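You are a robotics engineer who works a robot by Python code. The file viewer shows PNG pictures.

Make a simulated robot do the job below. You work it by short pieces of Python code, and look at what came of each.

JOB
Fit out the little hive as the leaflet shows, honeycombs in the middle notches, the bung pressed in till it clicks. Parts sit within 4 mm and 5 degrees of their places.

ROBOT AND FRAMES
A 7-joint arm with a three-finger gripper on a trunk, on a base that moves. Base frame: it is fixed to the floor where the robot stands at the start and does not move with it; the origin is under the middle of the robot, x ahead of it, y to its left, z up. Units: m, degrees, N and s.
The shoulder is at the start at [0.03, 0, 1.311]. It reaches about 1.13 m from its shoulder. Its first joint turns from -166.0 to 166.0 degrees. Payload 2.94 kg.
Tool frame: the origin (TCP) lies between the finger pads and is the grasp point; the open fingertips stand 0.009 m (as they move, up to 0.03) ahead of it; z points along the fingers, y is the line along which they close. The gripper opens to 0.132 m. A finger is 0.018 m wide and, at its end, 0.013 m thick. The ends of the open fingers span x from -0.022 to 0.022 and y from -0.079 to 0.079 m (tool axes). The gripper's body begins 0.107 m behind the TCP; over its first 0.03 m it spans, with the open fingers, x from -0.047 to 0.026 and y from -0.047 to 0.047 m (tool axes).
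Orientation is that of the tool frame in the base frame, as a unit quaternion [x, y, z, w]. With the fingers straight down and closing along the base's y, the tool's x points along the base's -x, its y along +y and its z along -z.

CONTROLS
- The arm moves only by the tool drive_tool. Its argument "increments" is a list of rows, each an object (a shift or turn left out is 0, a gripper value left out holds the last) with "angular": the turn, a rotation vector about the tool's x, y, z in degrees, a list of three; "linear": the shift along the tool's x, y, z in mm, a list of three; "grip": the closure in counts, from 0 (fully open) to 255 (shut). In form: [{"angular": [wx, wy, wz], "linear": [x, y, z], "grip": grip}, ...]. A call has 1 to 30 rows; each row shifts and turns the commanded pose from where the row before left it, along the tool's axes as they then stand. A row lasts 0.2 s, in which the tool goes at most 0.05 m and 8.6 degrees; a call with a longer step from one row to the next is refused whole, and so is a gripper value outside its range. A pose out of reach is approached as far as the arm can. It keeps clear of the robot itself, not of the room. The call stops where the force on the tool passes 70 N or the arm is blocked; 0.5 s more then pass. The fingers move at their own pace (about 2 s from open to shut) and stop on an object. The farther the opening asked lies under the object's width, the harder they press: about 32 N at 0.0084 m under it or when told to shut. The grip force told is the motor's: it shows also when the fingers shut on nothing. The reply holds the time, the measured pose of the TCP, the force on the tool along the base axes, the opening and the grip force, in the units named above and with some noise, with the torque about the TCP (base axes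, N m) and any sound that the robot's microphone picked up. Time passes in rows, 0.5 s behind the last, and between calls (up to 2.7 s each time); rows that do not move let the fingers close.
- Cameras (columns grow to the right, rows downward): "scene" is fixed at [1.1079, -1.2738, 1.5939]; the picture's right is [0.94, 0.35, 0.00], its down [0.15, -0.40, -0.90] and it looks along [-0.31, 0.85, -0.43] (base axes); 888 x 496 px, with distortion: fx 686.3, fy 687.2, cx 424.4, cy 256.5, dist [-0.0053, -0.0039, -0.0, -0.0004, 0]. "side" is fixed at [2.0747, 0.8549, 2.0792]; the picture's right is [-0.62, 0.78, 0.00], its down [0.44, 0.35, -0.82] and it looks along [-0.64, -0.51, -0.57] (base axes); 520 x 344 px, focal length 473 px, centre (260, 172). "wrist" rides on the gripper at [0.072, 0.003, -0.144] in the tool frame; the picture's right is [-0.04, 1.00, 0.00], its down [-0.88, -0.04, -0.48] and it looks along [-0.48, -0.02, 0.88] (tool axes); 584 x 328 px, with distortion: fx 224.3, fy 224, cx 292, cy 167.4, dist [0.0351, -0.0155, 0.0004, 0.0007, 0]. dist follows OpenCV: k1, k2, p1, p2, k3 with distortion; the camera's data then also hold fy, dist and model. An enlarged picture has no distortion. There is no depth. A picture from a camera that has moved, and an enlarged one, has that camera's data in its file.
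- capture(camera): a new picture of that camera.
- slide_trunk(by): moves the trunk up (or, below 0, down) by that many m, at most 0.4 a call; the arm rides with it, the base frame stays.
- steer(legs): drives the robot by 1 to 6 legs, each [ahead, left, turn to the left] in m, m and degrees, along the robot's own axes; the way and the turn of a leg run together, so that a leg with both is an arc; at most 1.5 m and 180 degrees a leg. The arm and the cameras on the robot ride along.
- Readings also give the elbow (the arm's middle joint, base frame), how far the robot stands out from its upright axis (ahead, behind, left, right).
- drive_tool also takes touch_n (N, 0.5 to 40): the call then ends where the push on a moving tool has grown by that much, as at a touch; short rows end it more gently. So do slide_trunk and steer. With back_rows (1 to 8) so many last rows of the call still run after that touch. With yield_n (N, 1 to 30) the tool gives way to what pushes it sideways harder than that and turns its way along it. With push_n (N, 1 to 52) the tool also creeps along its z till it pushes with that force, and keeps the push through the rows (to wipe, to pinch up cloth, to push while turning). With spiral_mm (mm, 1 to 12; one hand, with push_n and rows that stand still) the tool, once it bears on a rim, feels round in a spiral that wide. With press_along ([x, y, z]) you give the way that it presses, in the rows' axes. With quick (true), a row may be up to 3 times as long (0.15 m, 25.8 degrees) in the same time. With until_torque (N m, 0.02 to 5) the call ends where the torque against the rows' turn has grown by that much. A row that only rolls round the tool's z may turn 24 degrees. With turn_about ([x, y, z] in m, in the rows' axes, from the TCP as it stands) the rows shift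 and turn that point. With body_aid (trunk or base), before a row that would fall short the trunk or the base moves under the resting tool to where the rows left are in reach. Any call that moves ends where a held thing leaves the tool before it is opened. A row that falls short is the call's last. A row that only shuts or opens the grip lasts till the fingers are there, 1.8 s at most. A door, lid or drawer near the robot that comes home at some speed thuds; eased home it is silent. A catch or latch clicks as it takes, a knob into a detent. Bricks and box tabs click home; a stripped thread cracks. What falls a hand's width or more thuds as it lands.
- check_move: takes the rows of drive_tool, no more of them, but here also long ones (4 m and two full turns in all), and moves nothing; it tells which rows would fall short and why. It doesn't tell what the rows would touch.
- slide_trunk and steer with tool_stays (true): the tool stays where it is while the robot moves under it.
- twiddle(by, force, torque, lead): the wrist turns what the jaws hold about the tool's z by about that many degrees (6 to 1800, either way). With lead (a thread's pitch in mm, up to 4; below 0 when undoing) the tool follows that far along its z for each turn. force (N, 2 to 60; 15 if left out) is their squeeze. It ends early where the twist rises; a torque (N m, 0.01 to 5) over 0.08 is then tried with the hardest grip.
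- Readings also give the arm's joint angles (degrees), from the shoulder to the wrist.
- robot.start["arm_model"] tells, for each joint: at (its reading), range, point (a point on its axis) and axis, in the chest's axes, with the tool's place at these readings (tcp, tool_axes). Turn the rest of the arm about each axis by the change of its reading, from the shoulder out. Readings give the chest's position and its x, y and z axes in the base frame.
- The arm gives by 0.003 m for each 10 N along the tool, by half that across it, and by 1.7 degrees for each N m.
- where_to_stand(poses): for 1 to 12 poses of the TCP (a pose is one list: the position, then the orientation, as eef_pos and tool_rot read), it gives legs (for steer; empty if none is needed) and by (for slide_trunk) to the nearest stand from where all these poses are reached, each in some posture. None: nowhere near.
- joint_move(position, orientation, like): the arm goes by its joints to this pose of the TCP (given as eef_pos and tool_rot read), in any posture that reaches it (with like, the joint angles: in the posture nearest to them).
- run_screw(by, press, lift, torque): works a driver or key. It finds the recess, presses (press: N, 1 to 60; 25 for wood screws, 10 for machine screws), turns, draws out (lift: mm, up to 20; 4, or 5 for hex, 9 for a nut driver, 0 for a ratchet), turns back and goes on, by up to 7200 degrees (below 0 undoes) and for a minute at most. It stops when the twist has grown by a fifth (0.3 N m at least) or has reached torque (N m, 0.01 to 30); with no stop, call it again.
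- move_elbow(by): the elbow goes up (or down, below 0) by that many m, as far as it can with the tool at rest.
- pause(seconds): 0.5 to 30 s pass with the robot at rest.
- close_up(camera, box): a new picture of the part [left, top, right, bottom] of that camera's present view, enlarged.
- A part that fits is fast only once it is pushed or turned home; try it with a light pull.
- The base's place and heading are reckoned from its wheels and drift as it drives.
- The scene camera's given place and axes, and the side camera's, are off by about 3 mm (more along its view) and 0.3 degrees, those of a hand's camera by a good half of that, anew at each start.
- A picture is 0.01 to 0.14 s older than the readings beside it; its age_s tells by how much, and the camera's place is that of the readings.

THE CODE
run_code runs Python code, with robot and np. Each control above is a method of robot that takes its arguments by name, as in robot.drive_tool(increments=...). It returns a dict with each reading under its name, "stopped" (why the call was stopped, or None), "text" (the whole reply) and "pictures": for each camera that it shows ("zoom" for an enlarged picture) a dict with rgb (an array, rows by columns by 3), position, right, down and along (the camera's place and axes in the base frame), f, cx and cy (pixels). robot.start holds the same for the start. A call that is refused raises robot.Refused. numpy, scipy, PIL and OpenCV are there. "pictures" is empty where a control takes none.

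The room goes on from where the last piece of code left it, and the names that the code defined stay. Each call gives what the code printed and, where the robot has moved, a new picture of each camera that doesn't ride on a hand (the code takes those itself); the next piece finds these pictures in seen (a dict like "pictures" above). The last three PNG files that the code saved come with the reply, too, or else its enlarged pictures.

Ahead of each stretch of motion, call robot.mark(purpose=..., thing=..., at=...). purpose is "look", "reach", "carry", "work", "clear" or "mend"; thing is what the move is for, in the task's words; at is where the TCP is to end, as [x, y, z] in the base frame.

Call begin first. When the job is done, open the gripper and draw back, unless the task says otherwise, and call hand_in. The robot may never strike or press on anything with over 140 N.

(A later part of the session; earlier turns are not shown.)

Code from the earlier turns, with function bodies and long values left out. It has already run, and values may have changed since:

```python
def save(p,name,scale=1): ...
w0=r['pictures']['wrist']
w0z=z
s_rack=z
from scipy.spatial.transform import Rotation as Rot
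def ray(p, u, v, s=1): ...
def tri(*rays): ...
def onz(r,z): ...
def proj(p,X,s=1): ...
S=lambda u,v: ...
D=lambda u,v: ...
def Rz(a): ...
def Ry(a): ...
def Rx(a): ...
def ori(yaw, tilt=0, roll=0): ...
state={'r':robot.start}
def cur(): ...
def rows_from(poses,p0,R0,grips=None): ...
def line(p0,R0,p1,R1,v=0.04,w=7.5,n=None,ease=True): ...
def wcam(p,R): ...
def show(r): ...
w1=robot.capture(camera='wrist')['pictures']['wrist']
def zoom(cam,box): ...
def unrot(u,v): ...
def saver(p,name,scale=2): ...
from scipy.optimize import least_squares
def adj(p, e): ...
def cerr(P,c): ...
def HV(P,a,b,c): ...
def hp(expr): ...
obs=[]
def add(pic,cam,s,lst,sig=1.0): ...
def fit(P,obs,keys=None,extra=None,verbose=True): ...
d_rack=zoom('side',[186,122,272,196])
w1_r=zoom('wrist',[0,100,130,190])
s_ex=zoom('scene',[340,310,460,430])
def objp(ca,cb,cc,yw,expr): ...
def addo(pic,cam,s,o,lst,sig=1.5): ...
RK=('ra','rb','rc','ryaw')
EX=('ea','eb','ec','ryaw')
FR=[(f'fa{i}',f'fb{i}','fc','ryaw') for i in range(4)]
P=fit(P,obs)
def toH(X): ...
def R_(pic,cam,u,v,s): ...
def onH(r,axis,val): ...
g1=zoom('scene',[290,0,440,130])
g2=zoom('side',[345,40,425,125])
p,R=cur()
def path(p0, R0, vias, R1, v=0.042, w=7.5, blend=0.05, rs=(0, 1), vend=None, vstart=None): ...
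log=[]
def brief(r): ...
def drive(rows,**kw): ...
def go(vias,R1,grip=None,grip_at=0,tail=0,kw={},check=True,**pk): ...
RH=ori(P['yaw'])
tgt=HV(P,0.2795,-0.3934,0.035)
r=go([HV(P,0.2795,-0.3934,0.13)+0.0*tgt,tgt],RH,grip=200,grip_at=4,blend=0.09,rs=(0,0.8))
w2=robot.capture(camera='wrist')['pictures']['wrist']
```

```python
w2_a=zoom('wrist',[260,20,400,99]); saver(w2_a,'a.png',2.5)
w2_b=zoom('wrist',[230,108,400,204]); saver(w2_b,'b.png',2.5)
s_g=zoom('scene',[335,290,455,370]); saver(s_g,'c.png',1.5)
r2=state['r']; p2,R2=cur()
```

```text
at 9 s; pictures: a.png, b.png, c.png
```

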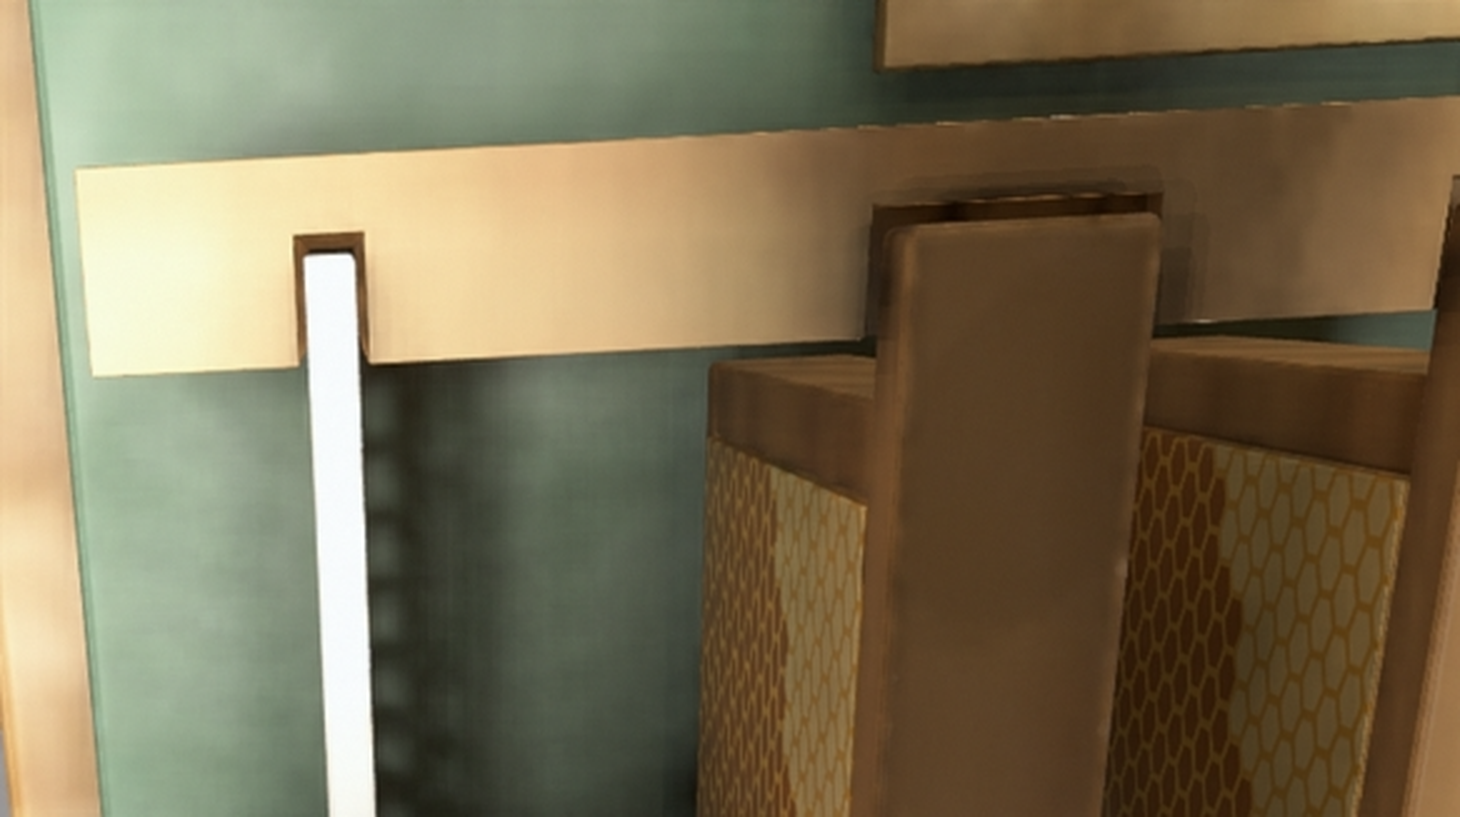

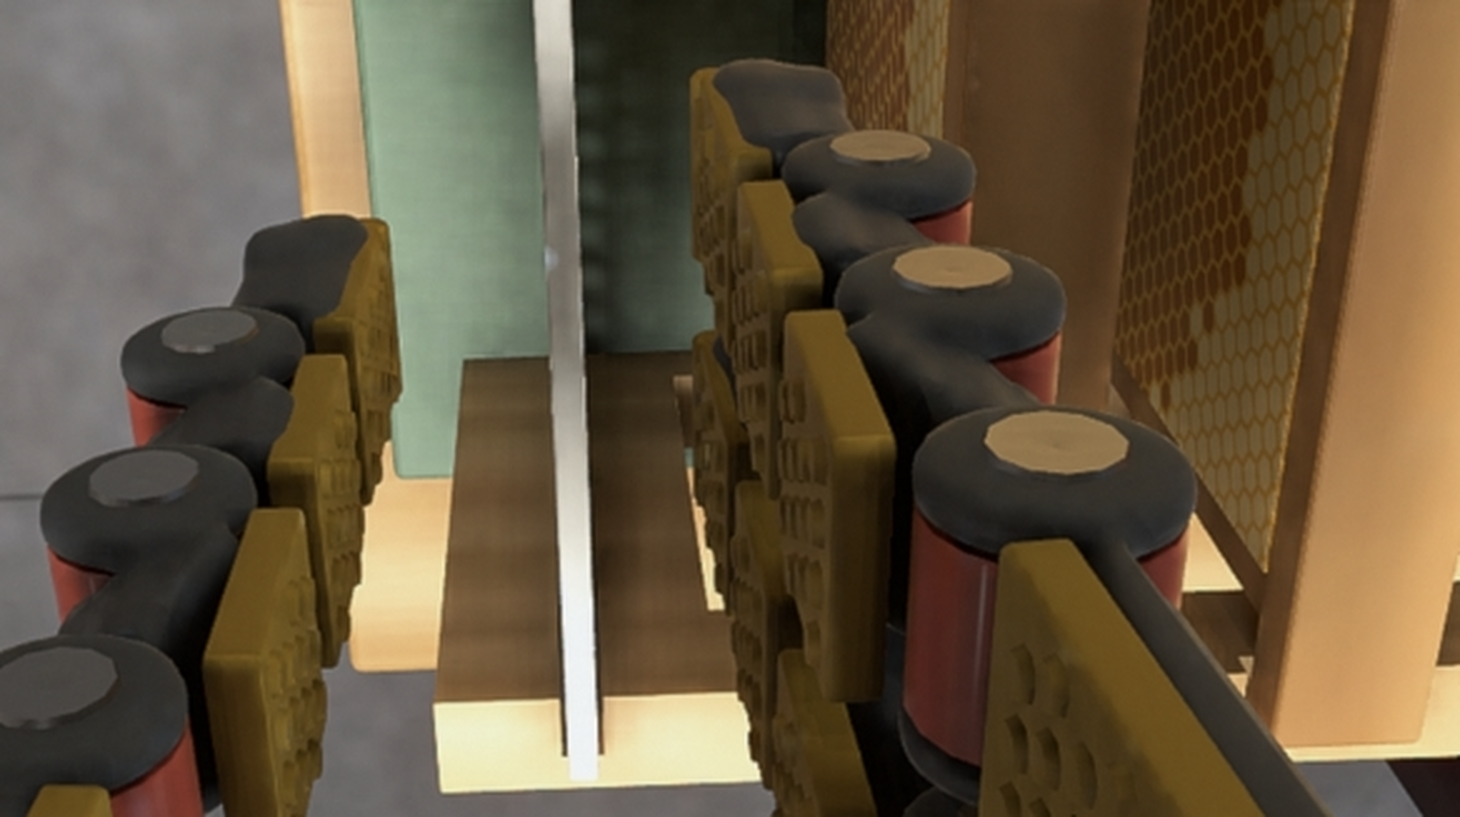

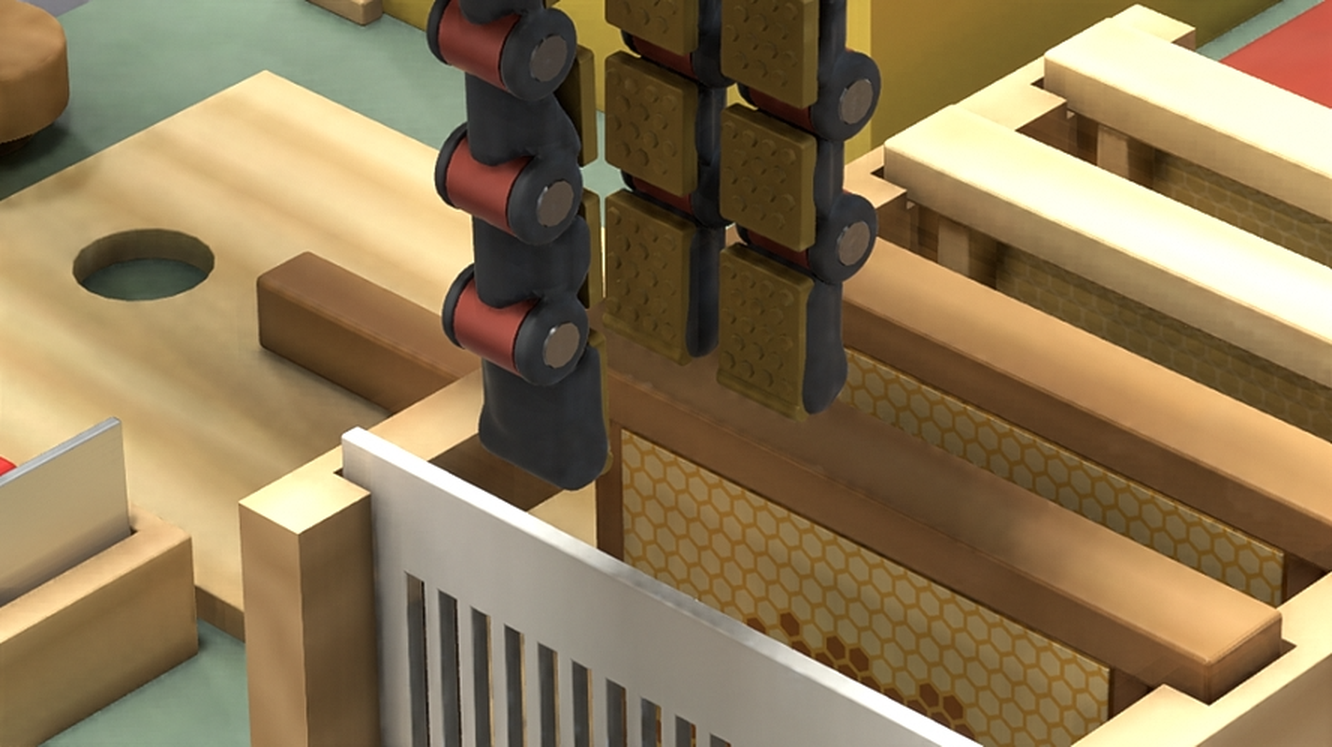

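```python
for q in (w2,w2_a,w2_b): print(q['position'],q['along'],q['right'])
cs=[robot.capture(camera='wrist') for i in range(8)]
print(cs[0].keys())
A_=np.array([np.r_[c['pictures']['wrist']['position'],c['pictures']['wrist']['along'],c['pictures']['wrist']['right']] for c in cs]); print(A_.mean(0),A_.std(0))
print(R2.T@(A_.mean(0)[:3]-p2))
```

```text
[ 0.6901 -0.4225  1.2087] [ 0.4323 -0.1928 -0.8808] [ 0.4071  0.9134 -0.0002]
[ 0.6901 -0.4225  1.2087] [ 0.4323 -0.1928 -0.8808] [ 0.4071  0.9134 -0.0002]
[ 0.6901 -0.4225  1.2087] [ 0.4323 -0.1928 -0.8808] [ 0.4071  0.9134 -0.0002]
dict_keys(['stopped', 'text', 'taken', 'pictures'])
[ 0.6901 -0.4225  1.2087  0.4323 -0.1928 -0.8808  0.4071  0.9134 -0.0002] [0. 0. 0. 0. 0. 0. 0. 0. 0.]
[ 0.0712  0.0036 -0.1444]
at 9 s; pictures: none, as the robot has not moved
```

```python
def camM(w):
    M=np.stack([w['right'],w['down'],w['along']],1).astype(float); U,_,Vt=np.linalg.svd(M); return U@Vt
for w,p,q in [(w0,robot.start['eef_pos'],robot.start['tool_rot']),(w1,[0.4585,0.1618,1.223],[-0.146,0.968,0.03,0.2]),(w2,r2['eef_pos'],r2['tool_rot'])]:
    R=Rot.from_quat(q).as_matrix()
    print(p,q,R.T@(w['position']-np.array(p)),Rot.from_matrix(R.T@camM(w)).as_euler('xyz',degrees=True))
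print(cs[0]['text'],cs[0]['taken'])
```

```text
[0.3533, -0.2996, 1.2592] [0.0, 1.0, 0.001, -0.002] [ 0.0735  0.002  -0.1445] [-28.5126  -0.0959  92.3724]
[0.4585, 0.1618, 1.223] [-0.146, 0.968, 0.03, 0.2] [ 0.0715  0.0029 -0.1423] [-28.4146  -0.0809  92.4704]
[0.7549, -0.4514, 1.0641] [0.185, 0.983, 0.001, -0.001] [ 0.0712  0.0036 -0.1444] [-28.3904  -0.0962  92.7026]
taken
at 9 s; pictures: none, as the robot has not moved
```

```python
camT=np.array([0.0721,0.0029,-0.1438]); camR=Rot.from_euler('xyz',[-28.44,-0.09,92.5],degrees=True).as_matrix()
def tool_of(w):
    R=camM(w)@camR.T; return np.array(w['position'])-R@camT,R
def toolp(w,expr):
    p,R=tool_of(w); code=compile(expr,'e','eval')
    return lambda P:p+R@np.array(eval(code,{},P),float)
def addt(pic,cam,s,w,lst,sig=3):
    for e,u,v in lst: obs.append((pic,cam,s,toolp(w,e),u,v,sig,'tool:'+e))
P.update(zt28=0.028,yp28=0.014,slot=0.0025,slotL=0.078)
addo(w2_a,'wrist',2.5,RK,[('-rA,-rB,0',76,170),('-rA+rt,-rB,0',92,377)],2)
addo(w2_a,'wrist',2.5,EX,[('-eL,-eT,0',303,254),('-eL,eT,0',355,252)],2)
addo(w2_a,'wrist',2.5,FR[0],[('-fL,-fT,0',888,228),('-fL,fT,0',1160,212)],4)
addo(w2_b,'wrist',2.5,RK,[('rA-rt,-rB,0',433,703),('rA,-rB,0',441,793)],2)
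addo(w2_b,'wrist',2.5,EX,[('eL,-eT,0',571,779),('eL,eT,0',597,778)],2)
addo(w2_b,'wrist',2.5,FR[0],[('fL,-fT,0',1275,745),('fL,fT,0',1421,741)],4)
addo(w2,'wrist',2,RK,[('-rA,rB,0',1131,41),('-rA+rt,rB,0',1117,83),('rA-rt,rB,0',991,365),('rA,rB,0',981,389)],1.5)
addt(w2_b,'wrist',2.5,w2,[('0.022,yp28,zt28',690,70),('0.009,-yp28,zt28',389,220),('-0.004,yp28,zt28',692,334)],4)
addt(s_g,'scene',1.5,w2,[('0.022,yp28,zt28',603,330),('0.004,yp28,zt28',681,367),('-0.004,yp28,zt28',716,385),('-0.022,yp28,zt28',798,423)],3)
import time; t=time.time(); P=fit(P,obs); print(time.time()-t)
p,R=tool_of(w2); print('tool in H',toH(p),Rz(-P['yaw'])@Rot.from_matrix(R@ori(P['yaw']).T).as_rotvec(degrees=True))
print('rack slot',onH(R_(w2_a,'wrist',294,235,2.5),2,P['rc']),onH(R_(w2_a,'wrist',363,232,2.5),2,P['rc']),onH(R_(w2_b,'wrist',564,755,2.5),2,P['rc']))
```

```text
hx=0.6447(0.0006) hy=0.0173(0.0003) hz=1.0285(0.0016) yaw=-21.3882(0.0793) A=0.0845(0.0002) B=0.1292(0.0002) t=0.0069(0.0002) dl=0.0120(0.0003) Ai=0.0704(0.0003) Bi=0.1144(0.0003) Hf=0.1376(0.0006) g0=-0.0401(0.0003) g1=-0.0341(0.0003) n0=-0.0229(0.0002) nw=0.0214(0.0002) npi=0.0359(0.0001) nd=0.0118(0.0002) H=0.1450(10.0000) scene0=-0.0003(0.0014) scene1=-0.0013(0.0016) scene2=0.0027(0.0016) scene3=-0.0014(0.0010) scene4=0.0042(0.0013) scene5=-0.0003(0.0011) side0=-0.0000(0.0027) side1=0.0007(0.0027) side2=-0.0012(0.0026) side3=0.0006(0.0014) side4=0.0021(0.0013) side5=-0.0017(0.0015) wrist0=-0.0002(0.0003) wrist1=0.0019(0.0008) wrist2=-0.0007(0.0013) wrist3=0.0008(0.0011) wrist4=0.0004(0.0009) wrist5=-0.0002(0.0009) ra=0.2798(0.0004) rb=-0.2941(0.0003) rc=-0.0339(0.0003) ryaw=0.0307(0.0635) rA=0.0838(0.0002) rB=0.1197(0.0002) rt=0.0147(0.0002) zm=-0.1492(0.0005) ea=0.2797(0.0005) eb=-0.3939(0.0004) ec=-0.0261(0.0004) eL=0.0769(0.0002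) eT=0.0019(0.0001) fL=0.0762(0.0002) fT=0.0098(0.0001) fc=-0.0277(0.0003) fa0=0.2792(0.0005) fb0=-0.3388(0.0004) fa1=0.2796(0.0006) fb1=-0.2929(0.0006) fa2=0.2800(0.0005) fb2=-0.2477(0.0004) fa3=0.2797(0.0006) fb3=-0.2014(0.0004) zt28=0.0277(0.0016) yp28=0.0144(0.0002) slot=0.0025(10.0000) slotL=0.0780(10.0000)
rms 7.597069879344156
bad wrist fa0:-fL,-fT,0 (888, 228) [21.3136 -2.2976]
bad wrist fa0:fL,-fT,0 (1275, 745) [-350.6932    6.742 ]
bad wrist fa0:fL,fT,0 (1421, 741) [-349.5916    5.1874]
9.187766790390015
tool in H [ 0.2743 -0.3958  0.0361] [ 0.0871  0.1839 -0.1311]
rack slot [ 0.2014 -0.3966 -0.0339] [ 0.2014 -0.3911 -0.0339] [ 0.3582 -0.3966 -0.0339]
at 9 s; pictures: none, as the robot has not moved
```

```python
obs=[o for o in obs if not (o[0] is w2_b and o[-1].startswith('fa0')) and not (o[0] is w2_a and o[-1]=='fa0:-fL,-fT,0')]
addo(w2_b,'wrist',2.5,FR[1],[('fL,-fT,0',1275,745),('fL,fT,0',1421,741)],4)
P=fit(P,obs,verbose=False); RH=ori(P['yaw'])
print({k:round(P[k],4) for k in ('hx','hy','hz','yaw','ea','eb','ec','eL')})
def wr(): return robot.capture(camera='wrist')['pictures']['wrist']
def cur():
    return tool_of(wr())
def errH(p,R,pt,Rt): return np.round(Rz(-P['yaw'])@(p-pt)*1000,1),np.round(Rz(-P['yaw'])@Rot.from_matrix(R@Rt.T).as_rotvec(degrees=True),2)
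tgt=HV(P,P['ea'],P['eb'],-0.020)
robot.mark(purpose='reach',thing='grid (excluder)',at=list(tgt))
r=go([HV(P,P['ea'],P['eb'],0.015),tgt],RH,v=0.02,blend=0.015,rs=(0,0.5))
print(toH(cur()[0]))
w3=wr(); w3_b=zoom('wrist',[230,108,400,204]); saver(w3,'a.png',2)
```

```text
{'hx': np.float64(0.6448), 'hy': np.float64(0.0172), 'hz': np.float64(1.0288), 'yaw': np.float64(-21.4051), 'ea': np.float64(0.2797), 'eb': np.float64(-0.3938), 'ec': np.float64(-0.0262), 'eL': np.float64(0.0768)}
t 10.8 stop: None | H [ 282.4 -394.2  -22.5] F_H [-0.1 -0.3  0.1] T_H [ 0.01  0.   -0.03] w 0.028 ff 0.1
   rows 5 err mm(H) [ 1.8 -0.3 -1.7] deg(H) [-0.25  0.06  0.02]
[ 0.2815 -0.3941 -0.0217]
at 11 s; pictures: scene, side, a.png
```

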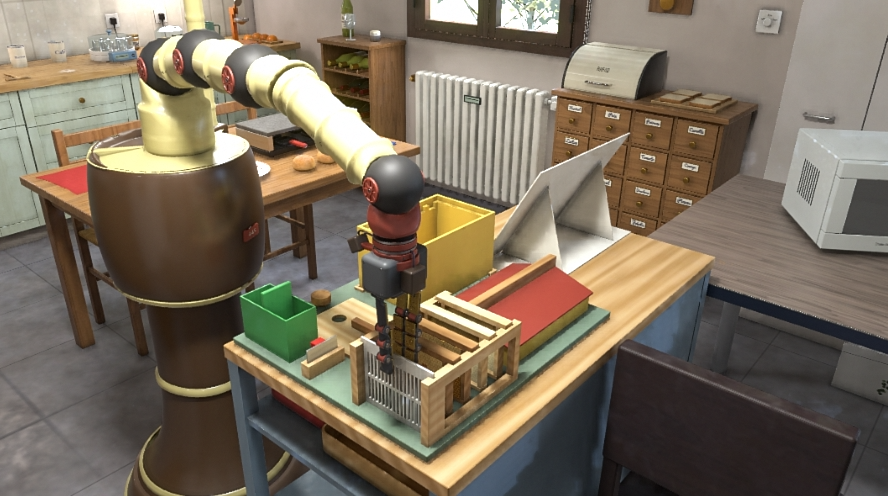

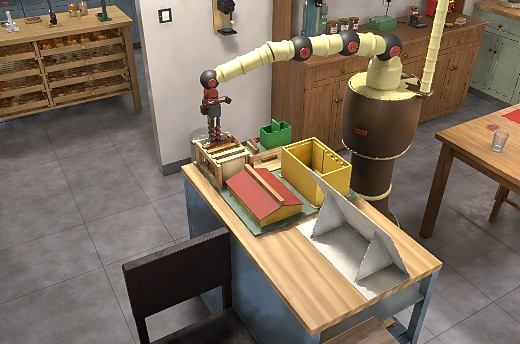

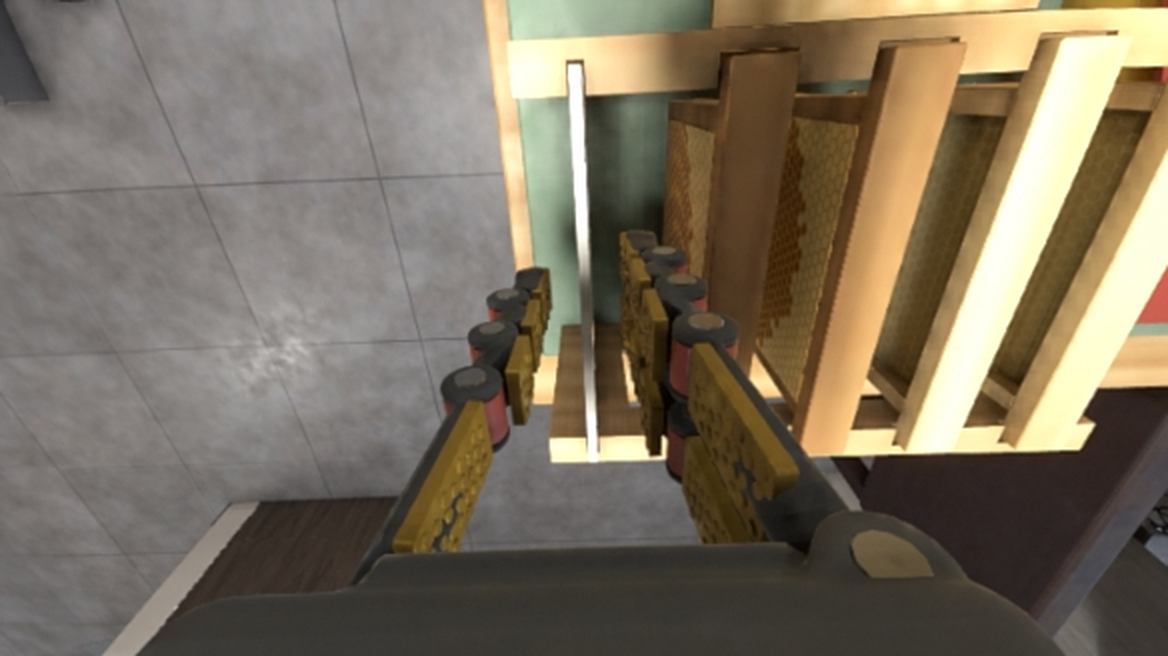

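```python
r=drive([{'grip':255},{}])
w4=wr(); w4_a=zoom('wrist',[240,10,380,89]); w4_b=zoom('wrist',[240,165,360,240]); saver(w4,'a.png',2); saver(w4_a,'b.png',2); saver(w4_b,'c.png',2)
print(toH(cur()[0]))
```

```text
t 12.4 stop: None | H [ 283.5 -394.7  -21.8] F_H [0.6 0.  1.2] T_H [ 0.04 -0.01  0.02] w 0.0042 ff 29.5
   >> mean force: [0.13, -0.07, 0.14]
[ 0.2852 -0.394  -0.0218]
at 12 s; pictures: scene, side, a.png, b.png, c.png
```

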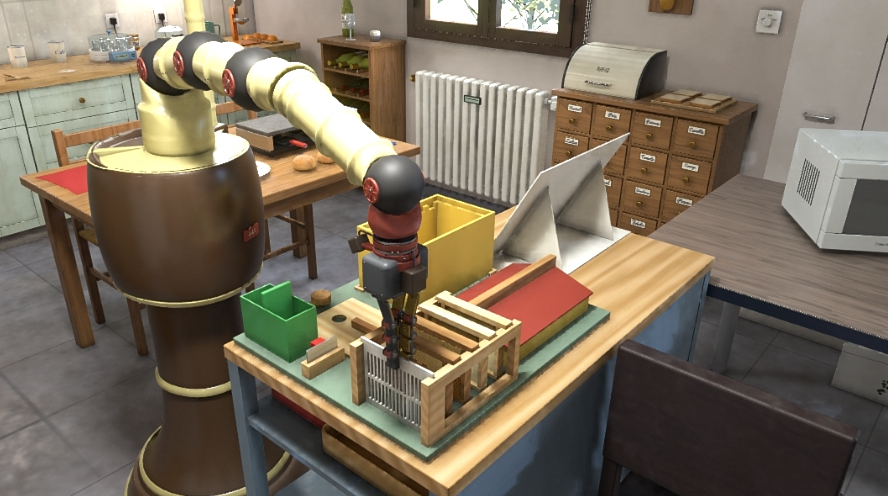

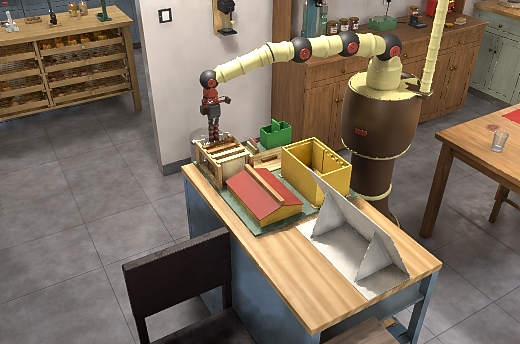

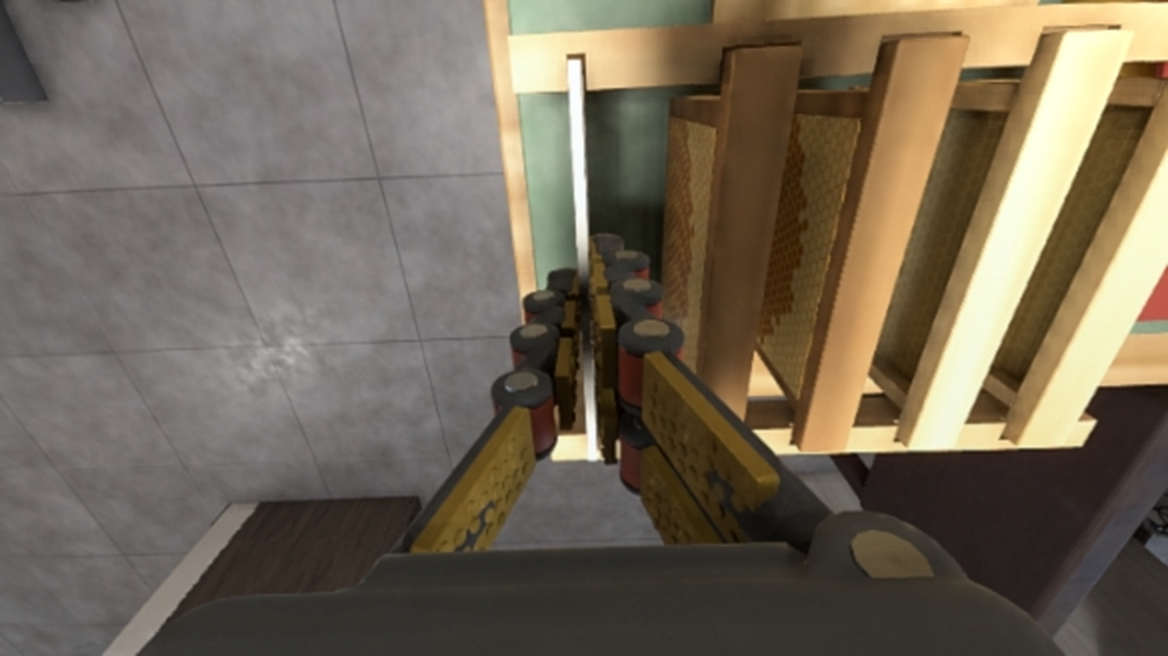

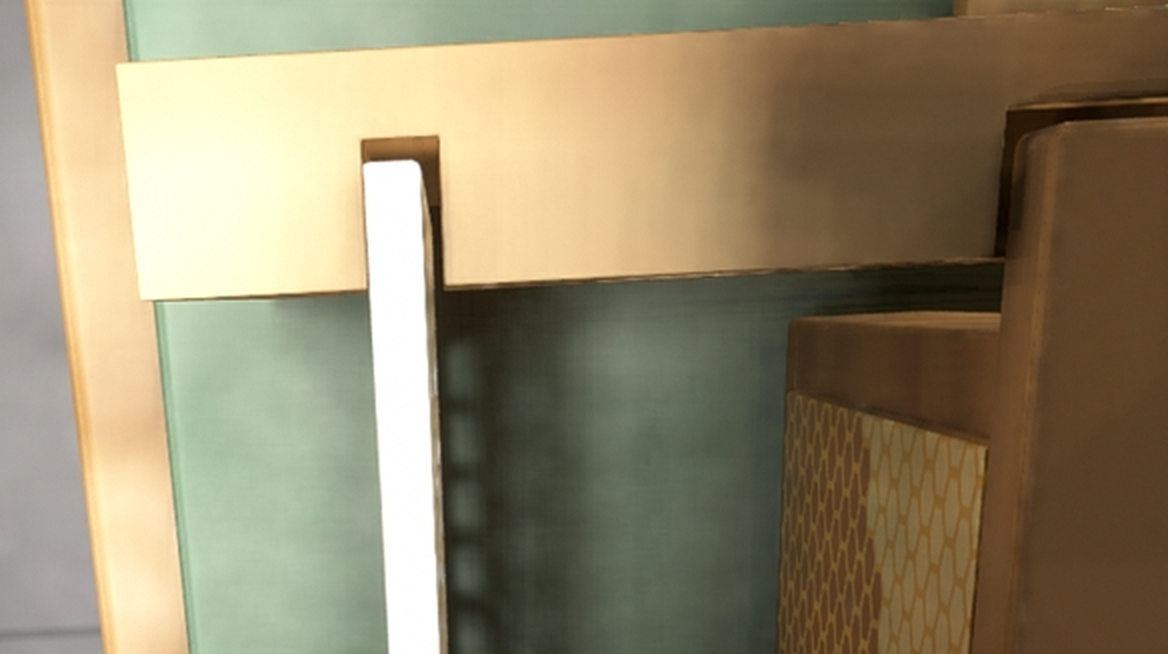

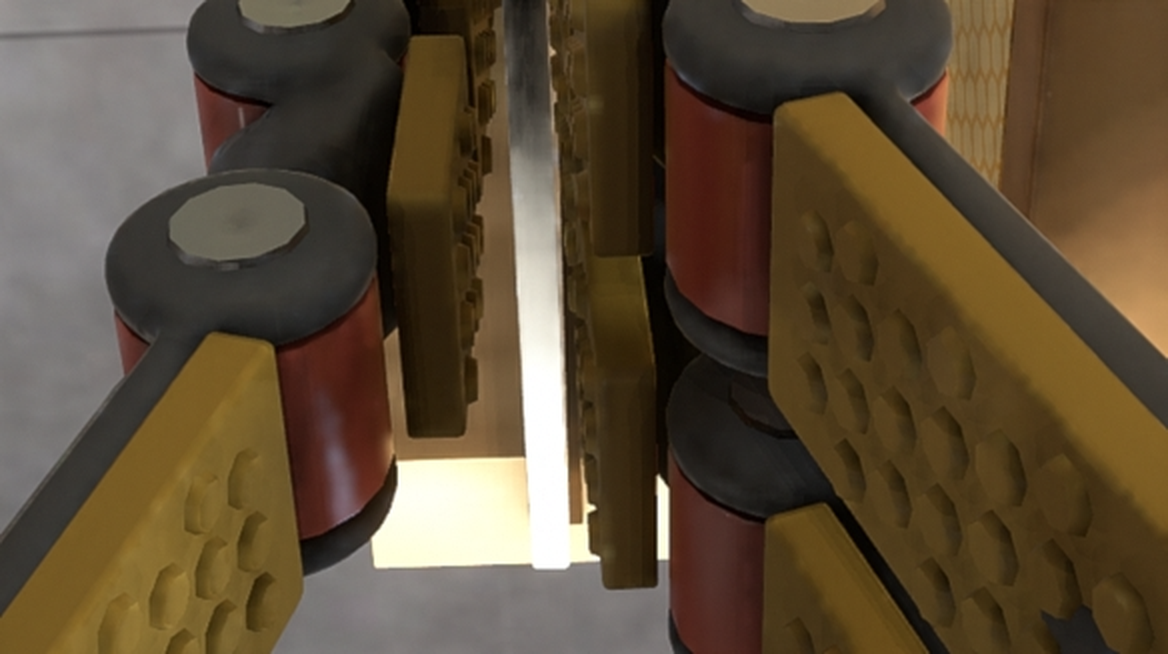

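```python
from scipy.ndimage import map_coordinates, gaussian_filter
def H2W(X): 
    X=np.array(X,float); return np.array([P['hx'],P['hy'],P['hz']])+X@Rz(P['yaw']).T
def W2H(X): return (np.array(X,float)-np.array([P['hx'],P['hy'],P['hz']]))@Rz(P['yaw'])
def move_cam(c,piv,d):
    # rigid move of a camera: shift d[:3] (world), turn d[3:] (rad, world) about piv
    q=dict(c); M=Rot.from_rotvec(d[3:]).as_matrix()
    q['position']=piv+M@(c['position']-piv)+d[:3]
    for k in ('right','down','along'): q[k]=M@c[k]
    return q
def pnp(w,items,sp=0.0015,sr=0.15):
    # items: (pic,scale,X_H,u,v); gives the corrected tool pose
    p,R=tool_of(w); cams={id(i[0]):adj(i[0],cerr(P,'wrist')) for i in items}
    def res(d):
        o=[]
        for pic,s,X,u,v in items: o+=list((proj(move_cam(cams[id(pic)],p,d),H2W(X),s)[0]-[u,v])/2)
        return np.r_[o,d[:3]/sp,np.degrees(d[3:])/sr]
    s=least_squares(res,np.zeros(6),x_scale=0.001,loss='soft_l1',f_scale=2); d=s.x
    print('pnp shift(H) mm',Rz(-P['yaw'])@d[:3]*1000,'rot',np.degrees(Rz(-P['yaw'])@d[3:]),'res px',np.round(s.fun[:-6]*2,1))
    return p+d[:3],Rot.from_rotvec(d[3:]).as_matrix()@R,d
ra,rb,rc,rA,rB,rt=[P[k] for k in ('ra','rb','rc','rA','rB','rt')]
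it=[(w4_a,2,(ra-rA,rb-rB,rc),117,64),(w4_a,2,(ra-rA+rt,rb-rB,rc),141,300),(w4_b,2,(ra+rA,rb-rB,rc),374,569),(w4,2,(ra+rA,rb+rB,rc),1082,446),(w4,2,(ra+rA-rt,rb+rB,rc),1096,420)]
p4,R4,d4=pnp(w4,it); print('tool',W2H(p4),errH(p4,R4,p4,RH)[1])
it=[(w3,2,(ra-rA,rb-rB,rc),508,41),(w3,2,(ra-rA+rt,rb-rB,rc),514,98),(w3,2,(ra+rA,rb-rB,rc),552,462),(w3,2,(ra+rA,rb+rB,rc),1081,449),(w3,2,(ra+rA-rt,rb+rB,rc),1095,424)]
p3,R3,d3=pnp(w3,it); print('tool before',W2H(p3),errH(p3,R3,p3,RH)[1])
ca=move_cam(adj(w4_a,cerr(P,'wrist')),tool_of(w4)[0],d4); cb=move_cam(adj(w4_b,cerr(P,'wrist')),tool_of(w4)[0],d4)
print(onH(ray(ca,392,160,2),2,P['ec']),onH(ray(cb,551,569,2),2,P['ec']))
```

```text
pnp shift(H) mm [-3.1962 -0.2287  1.5008] rot [ 0.0709  0.011  -0.0753] res px [-0.4 -0.3  0.1 -0.2  0.6 -0.2 -1.2  1.5  0.5  1.7]
tool [ 0.282  -0.3942 -0.0203] [-0.13  0.16 -0.02]
pnp shift(H) mm [-0.6578 -0.0054  1.2745] rot [ 0.0279 -0.0086 -0.0435] res px [-0.1 -0.5 -0.  -0.4  0.3  0.4 -1.   0.8  0.8  0.2]
tool before [ 0.2809 -0.3941 -0.0204] [-0.22  0.06 -0.02]
[ 0.2033 -0.3943 -0.0262] [ 0.357  -0.3944 -0.0262]
at 12 s; pictures: none, as the robot has not moved
```

```python
def cur():
    r=state['r']
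    if state.get('fix') is not None and state['fix'][0] is r: return state['fix'][1:]
    p1,R1=tool_of(wr()); p2=np.array(r['eef_pos'],float); R2=Rot.from_quat(r['tool_rot']).as_matrix()
    return 0.35*p1+0.65*p2,Rot.from_matrix([R1,R2]).mean().as_matrix()
def setfix(p,R): state['fix']=(state['r'],p,R)
setfix(p4,R4)
gb=(P['g0']+P['g1'])/2
h=W2H(p4); tgt=H2W([0.0018,gb+0.0001,0.138])
robot.mark(purpose='carry',thing='grid (excluder)',at=list(H2W([0.0018,gb,-0.009])))
r=go([H2W([h[0],h[1],0.175]),H2W([0.0018,gb,0.175]),tgt],RH,v=0.035,blend=[0.06,0.035],rs=(0.3,0.8),tail=2,vstart=0.006)
w5=wr(); saver(w5,'a.png',2)
```

```text
t 18.1 stop: None | H [  0.2 -38.2 133.3] F_H [ 0.3  0.  -0.1] T_H [ 0.02 -0.    0.01] w 0.0042 ff 29.8
   >> mean force: [0.08, -0.01, -0.71]
   rows 23 err mm(H) [-1.3 -0.6 -4.8] deg(H) [-0.21 -0.31 -0.11]
at 18 s; pictures: scene, side, a.png
```

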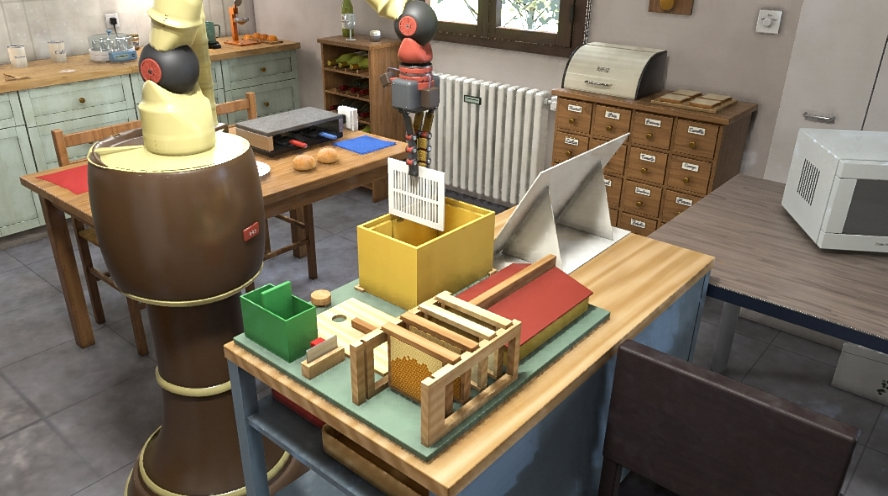

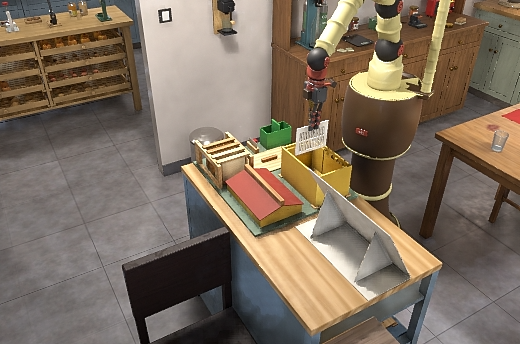

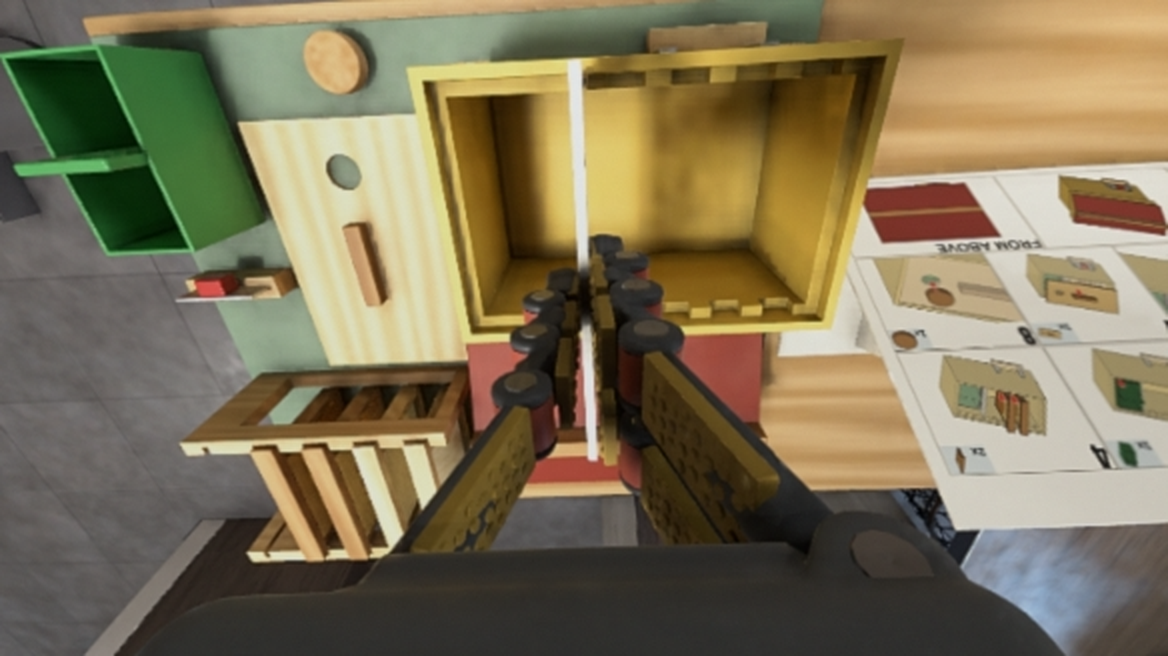

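```python
w5_a=zoom('wrist',[240,10,380,89]); saver(w5_a,'a.png',2)
s5=zoom('scene',[350,152,500,252]); saver(s5,'b.png',1.5)
d5=zoom('side',[274,112,361,178]); saver(d5,'c.png',2.5)
w5_b=zoom('wrist',[240,165,360,240])
w5_l=zoom('wrist',[170,20,300,175]); w5_r=zoom('wrist',[330,12,470,175])
```

```text
at 18 s; pictures: a.png, b.png, c.png
```

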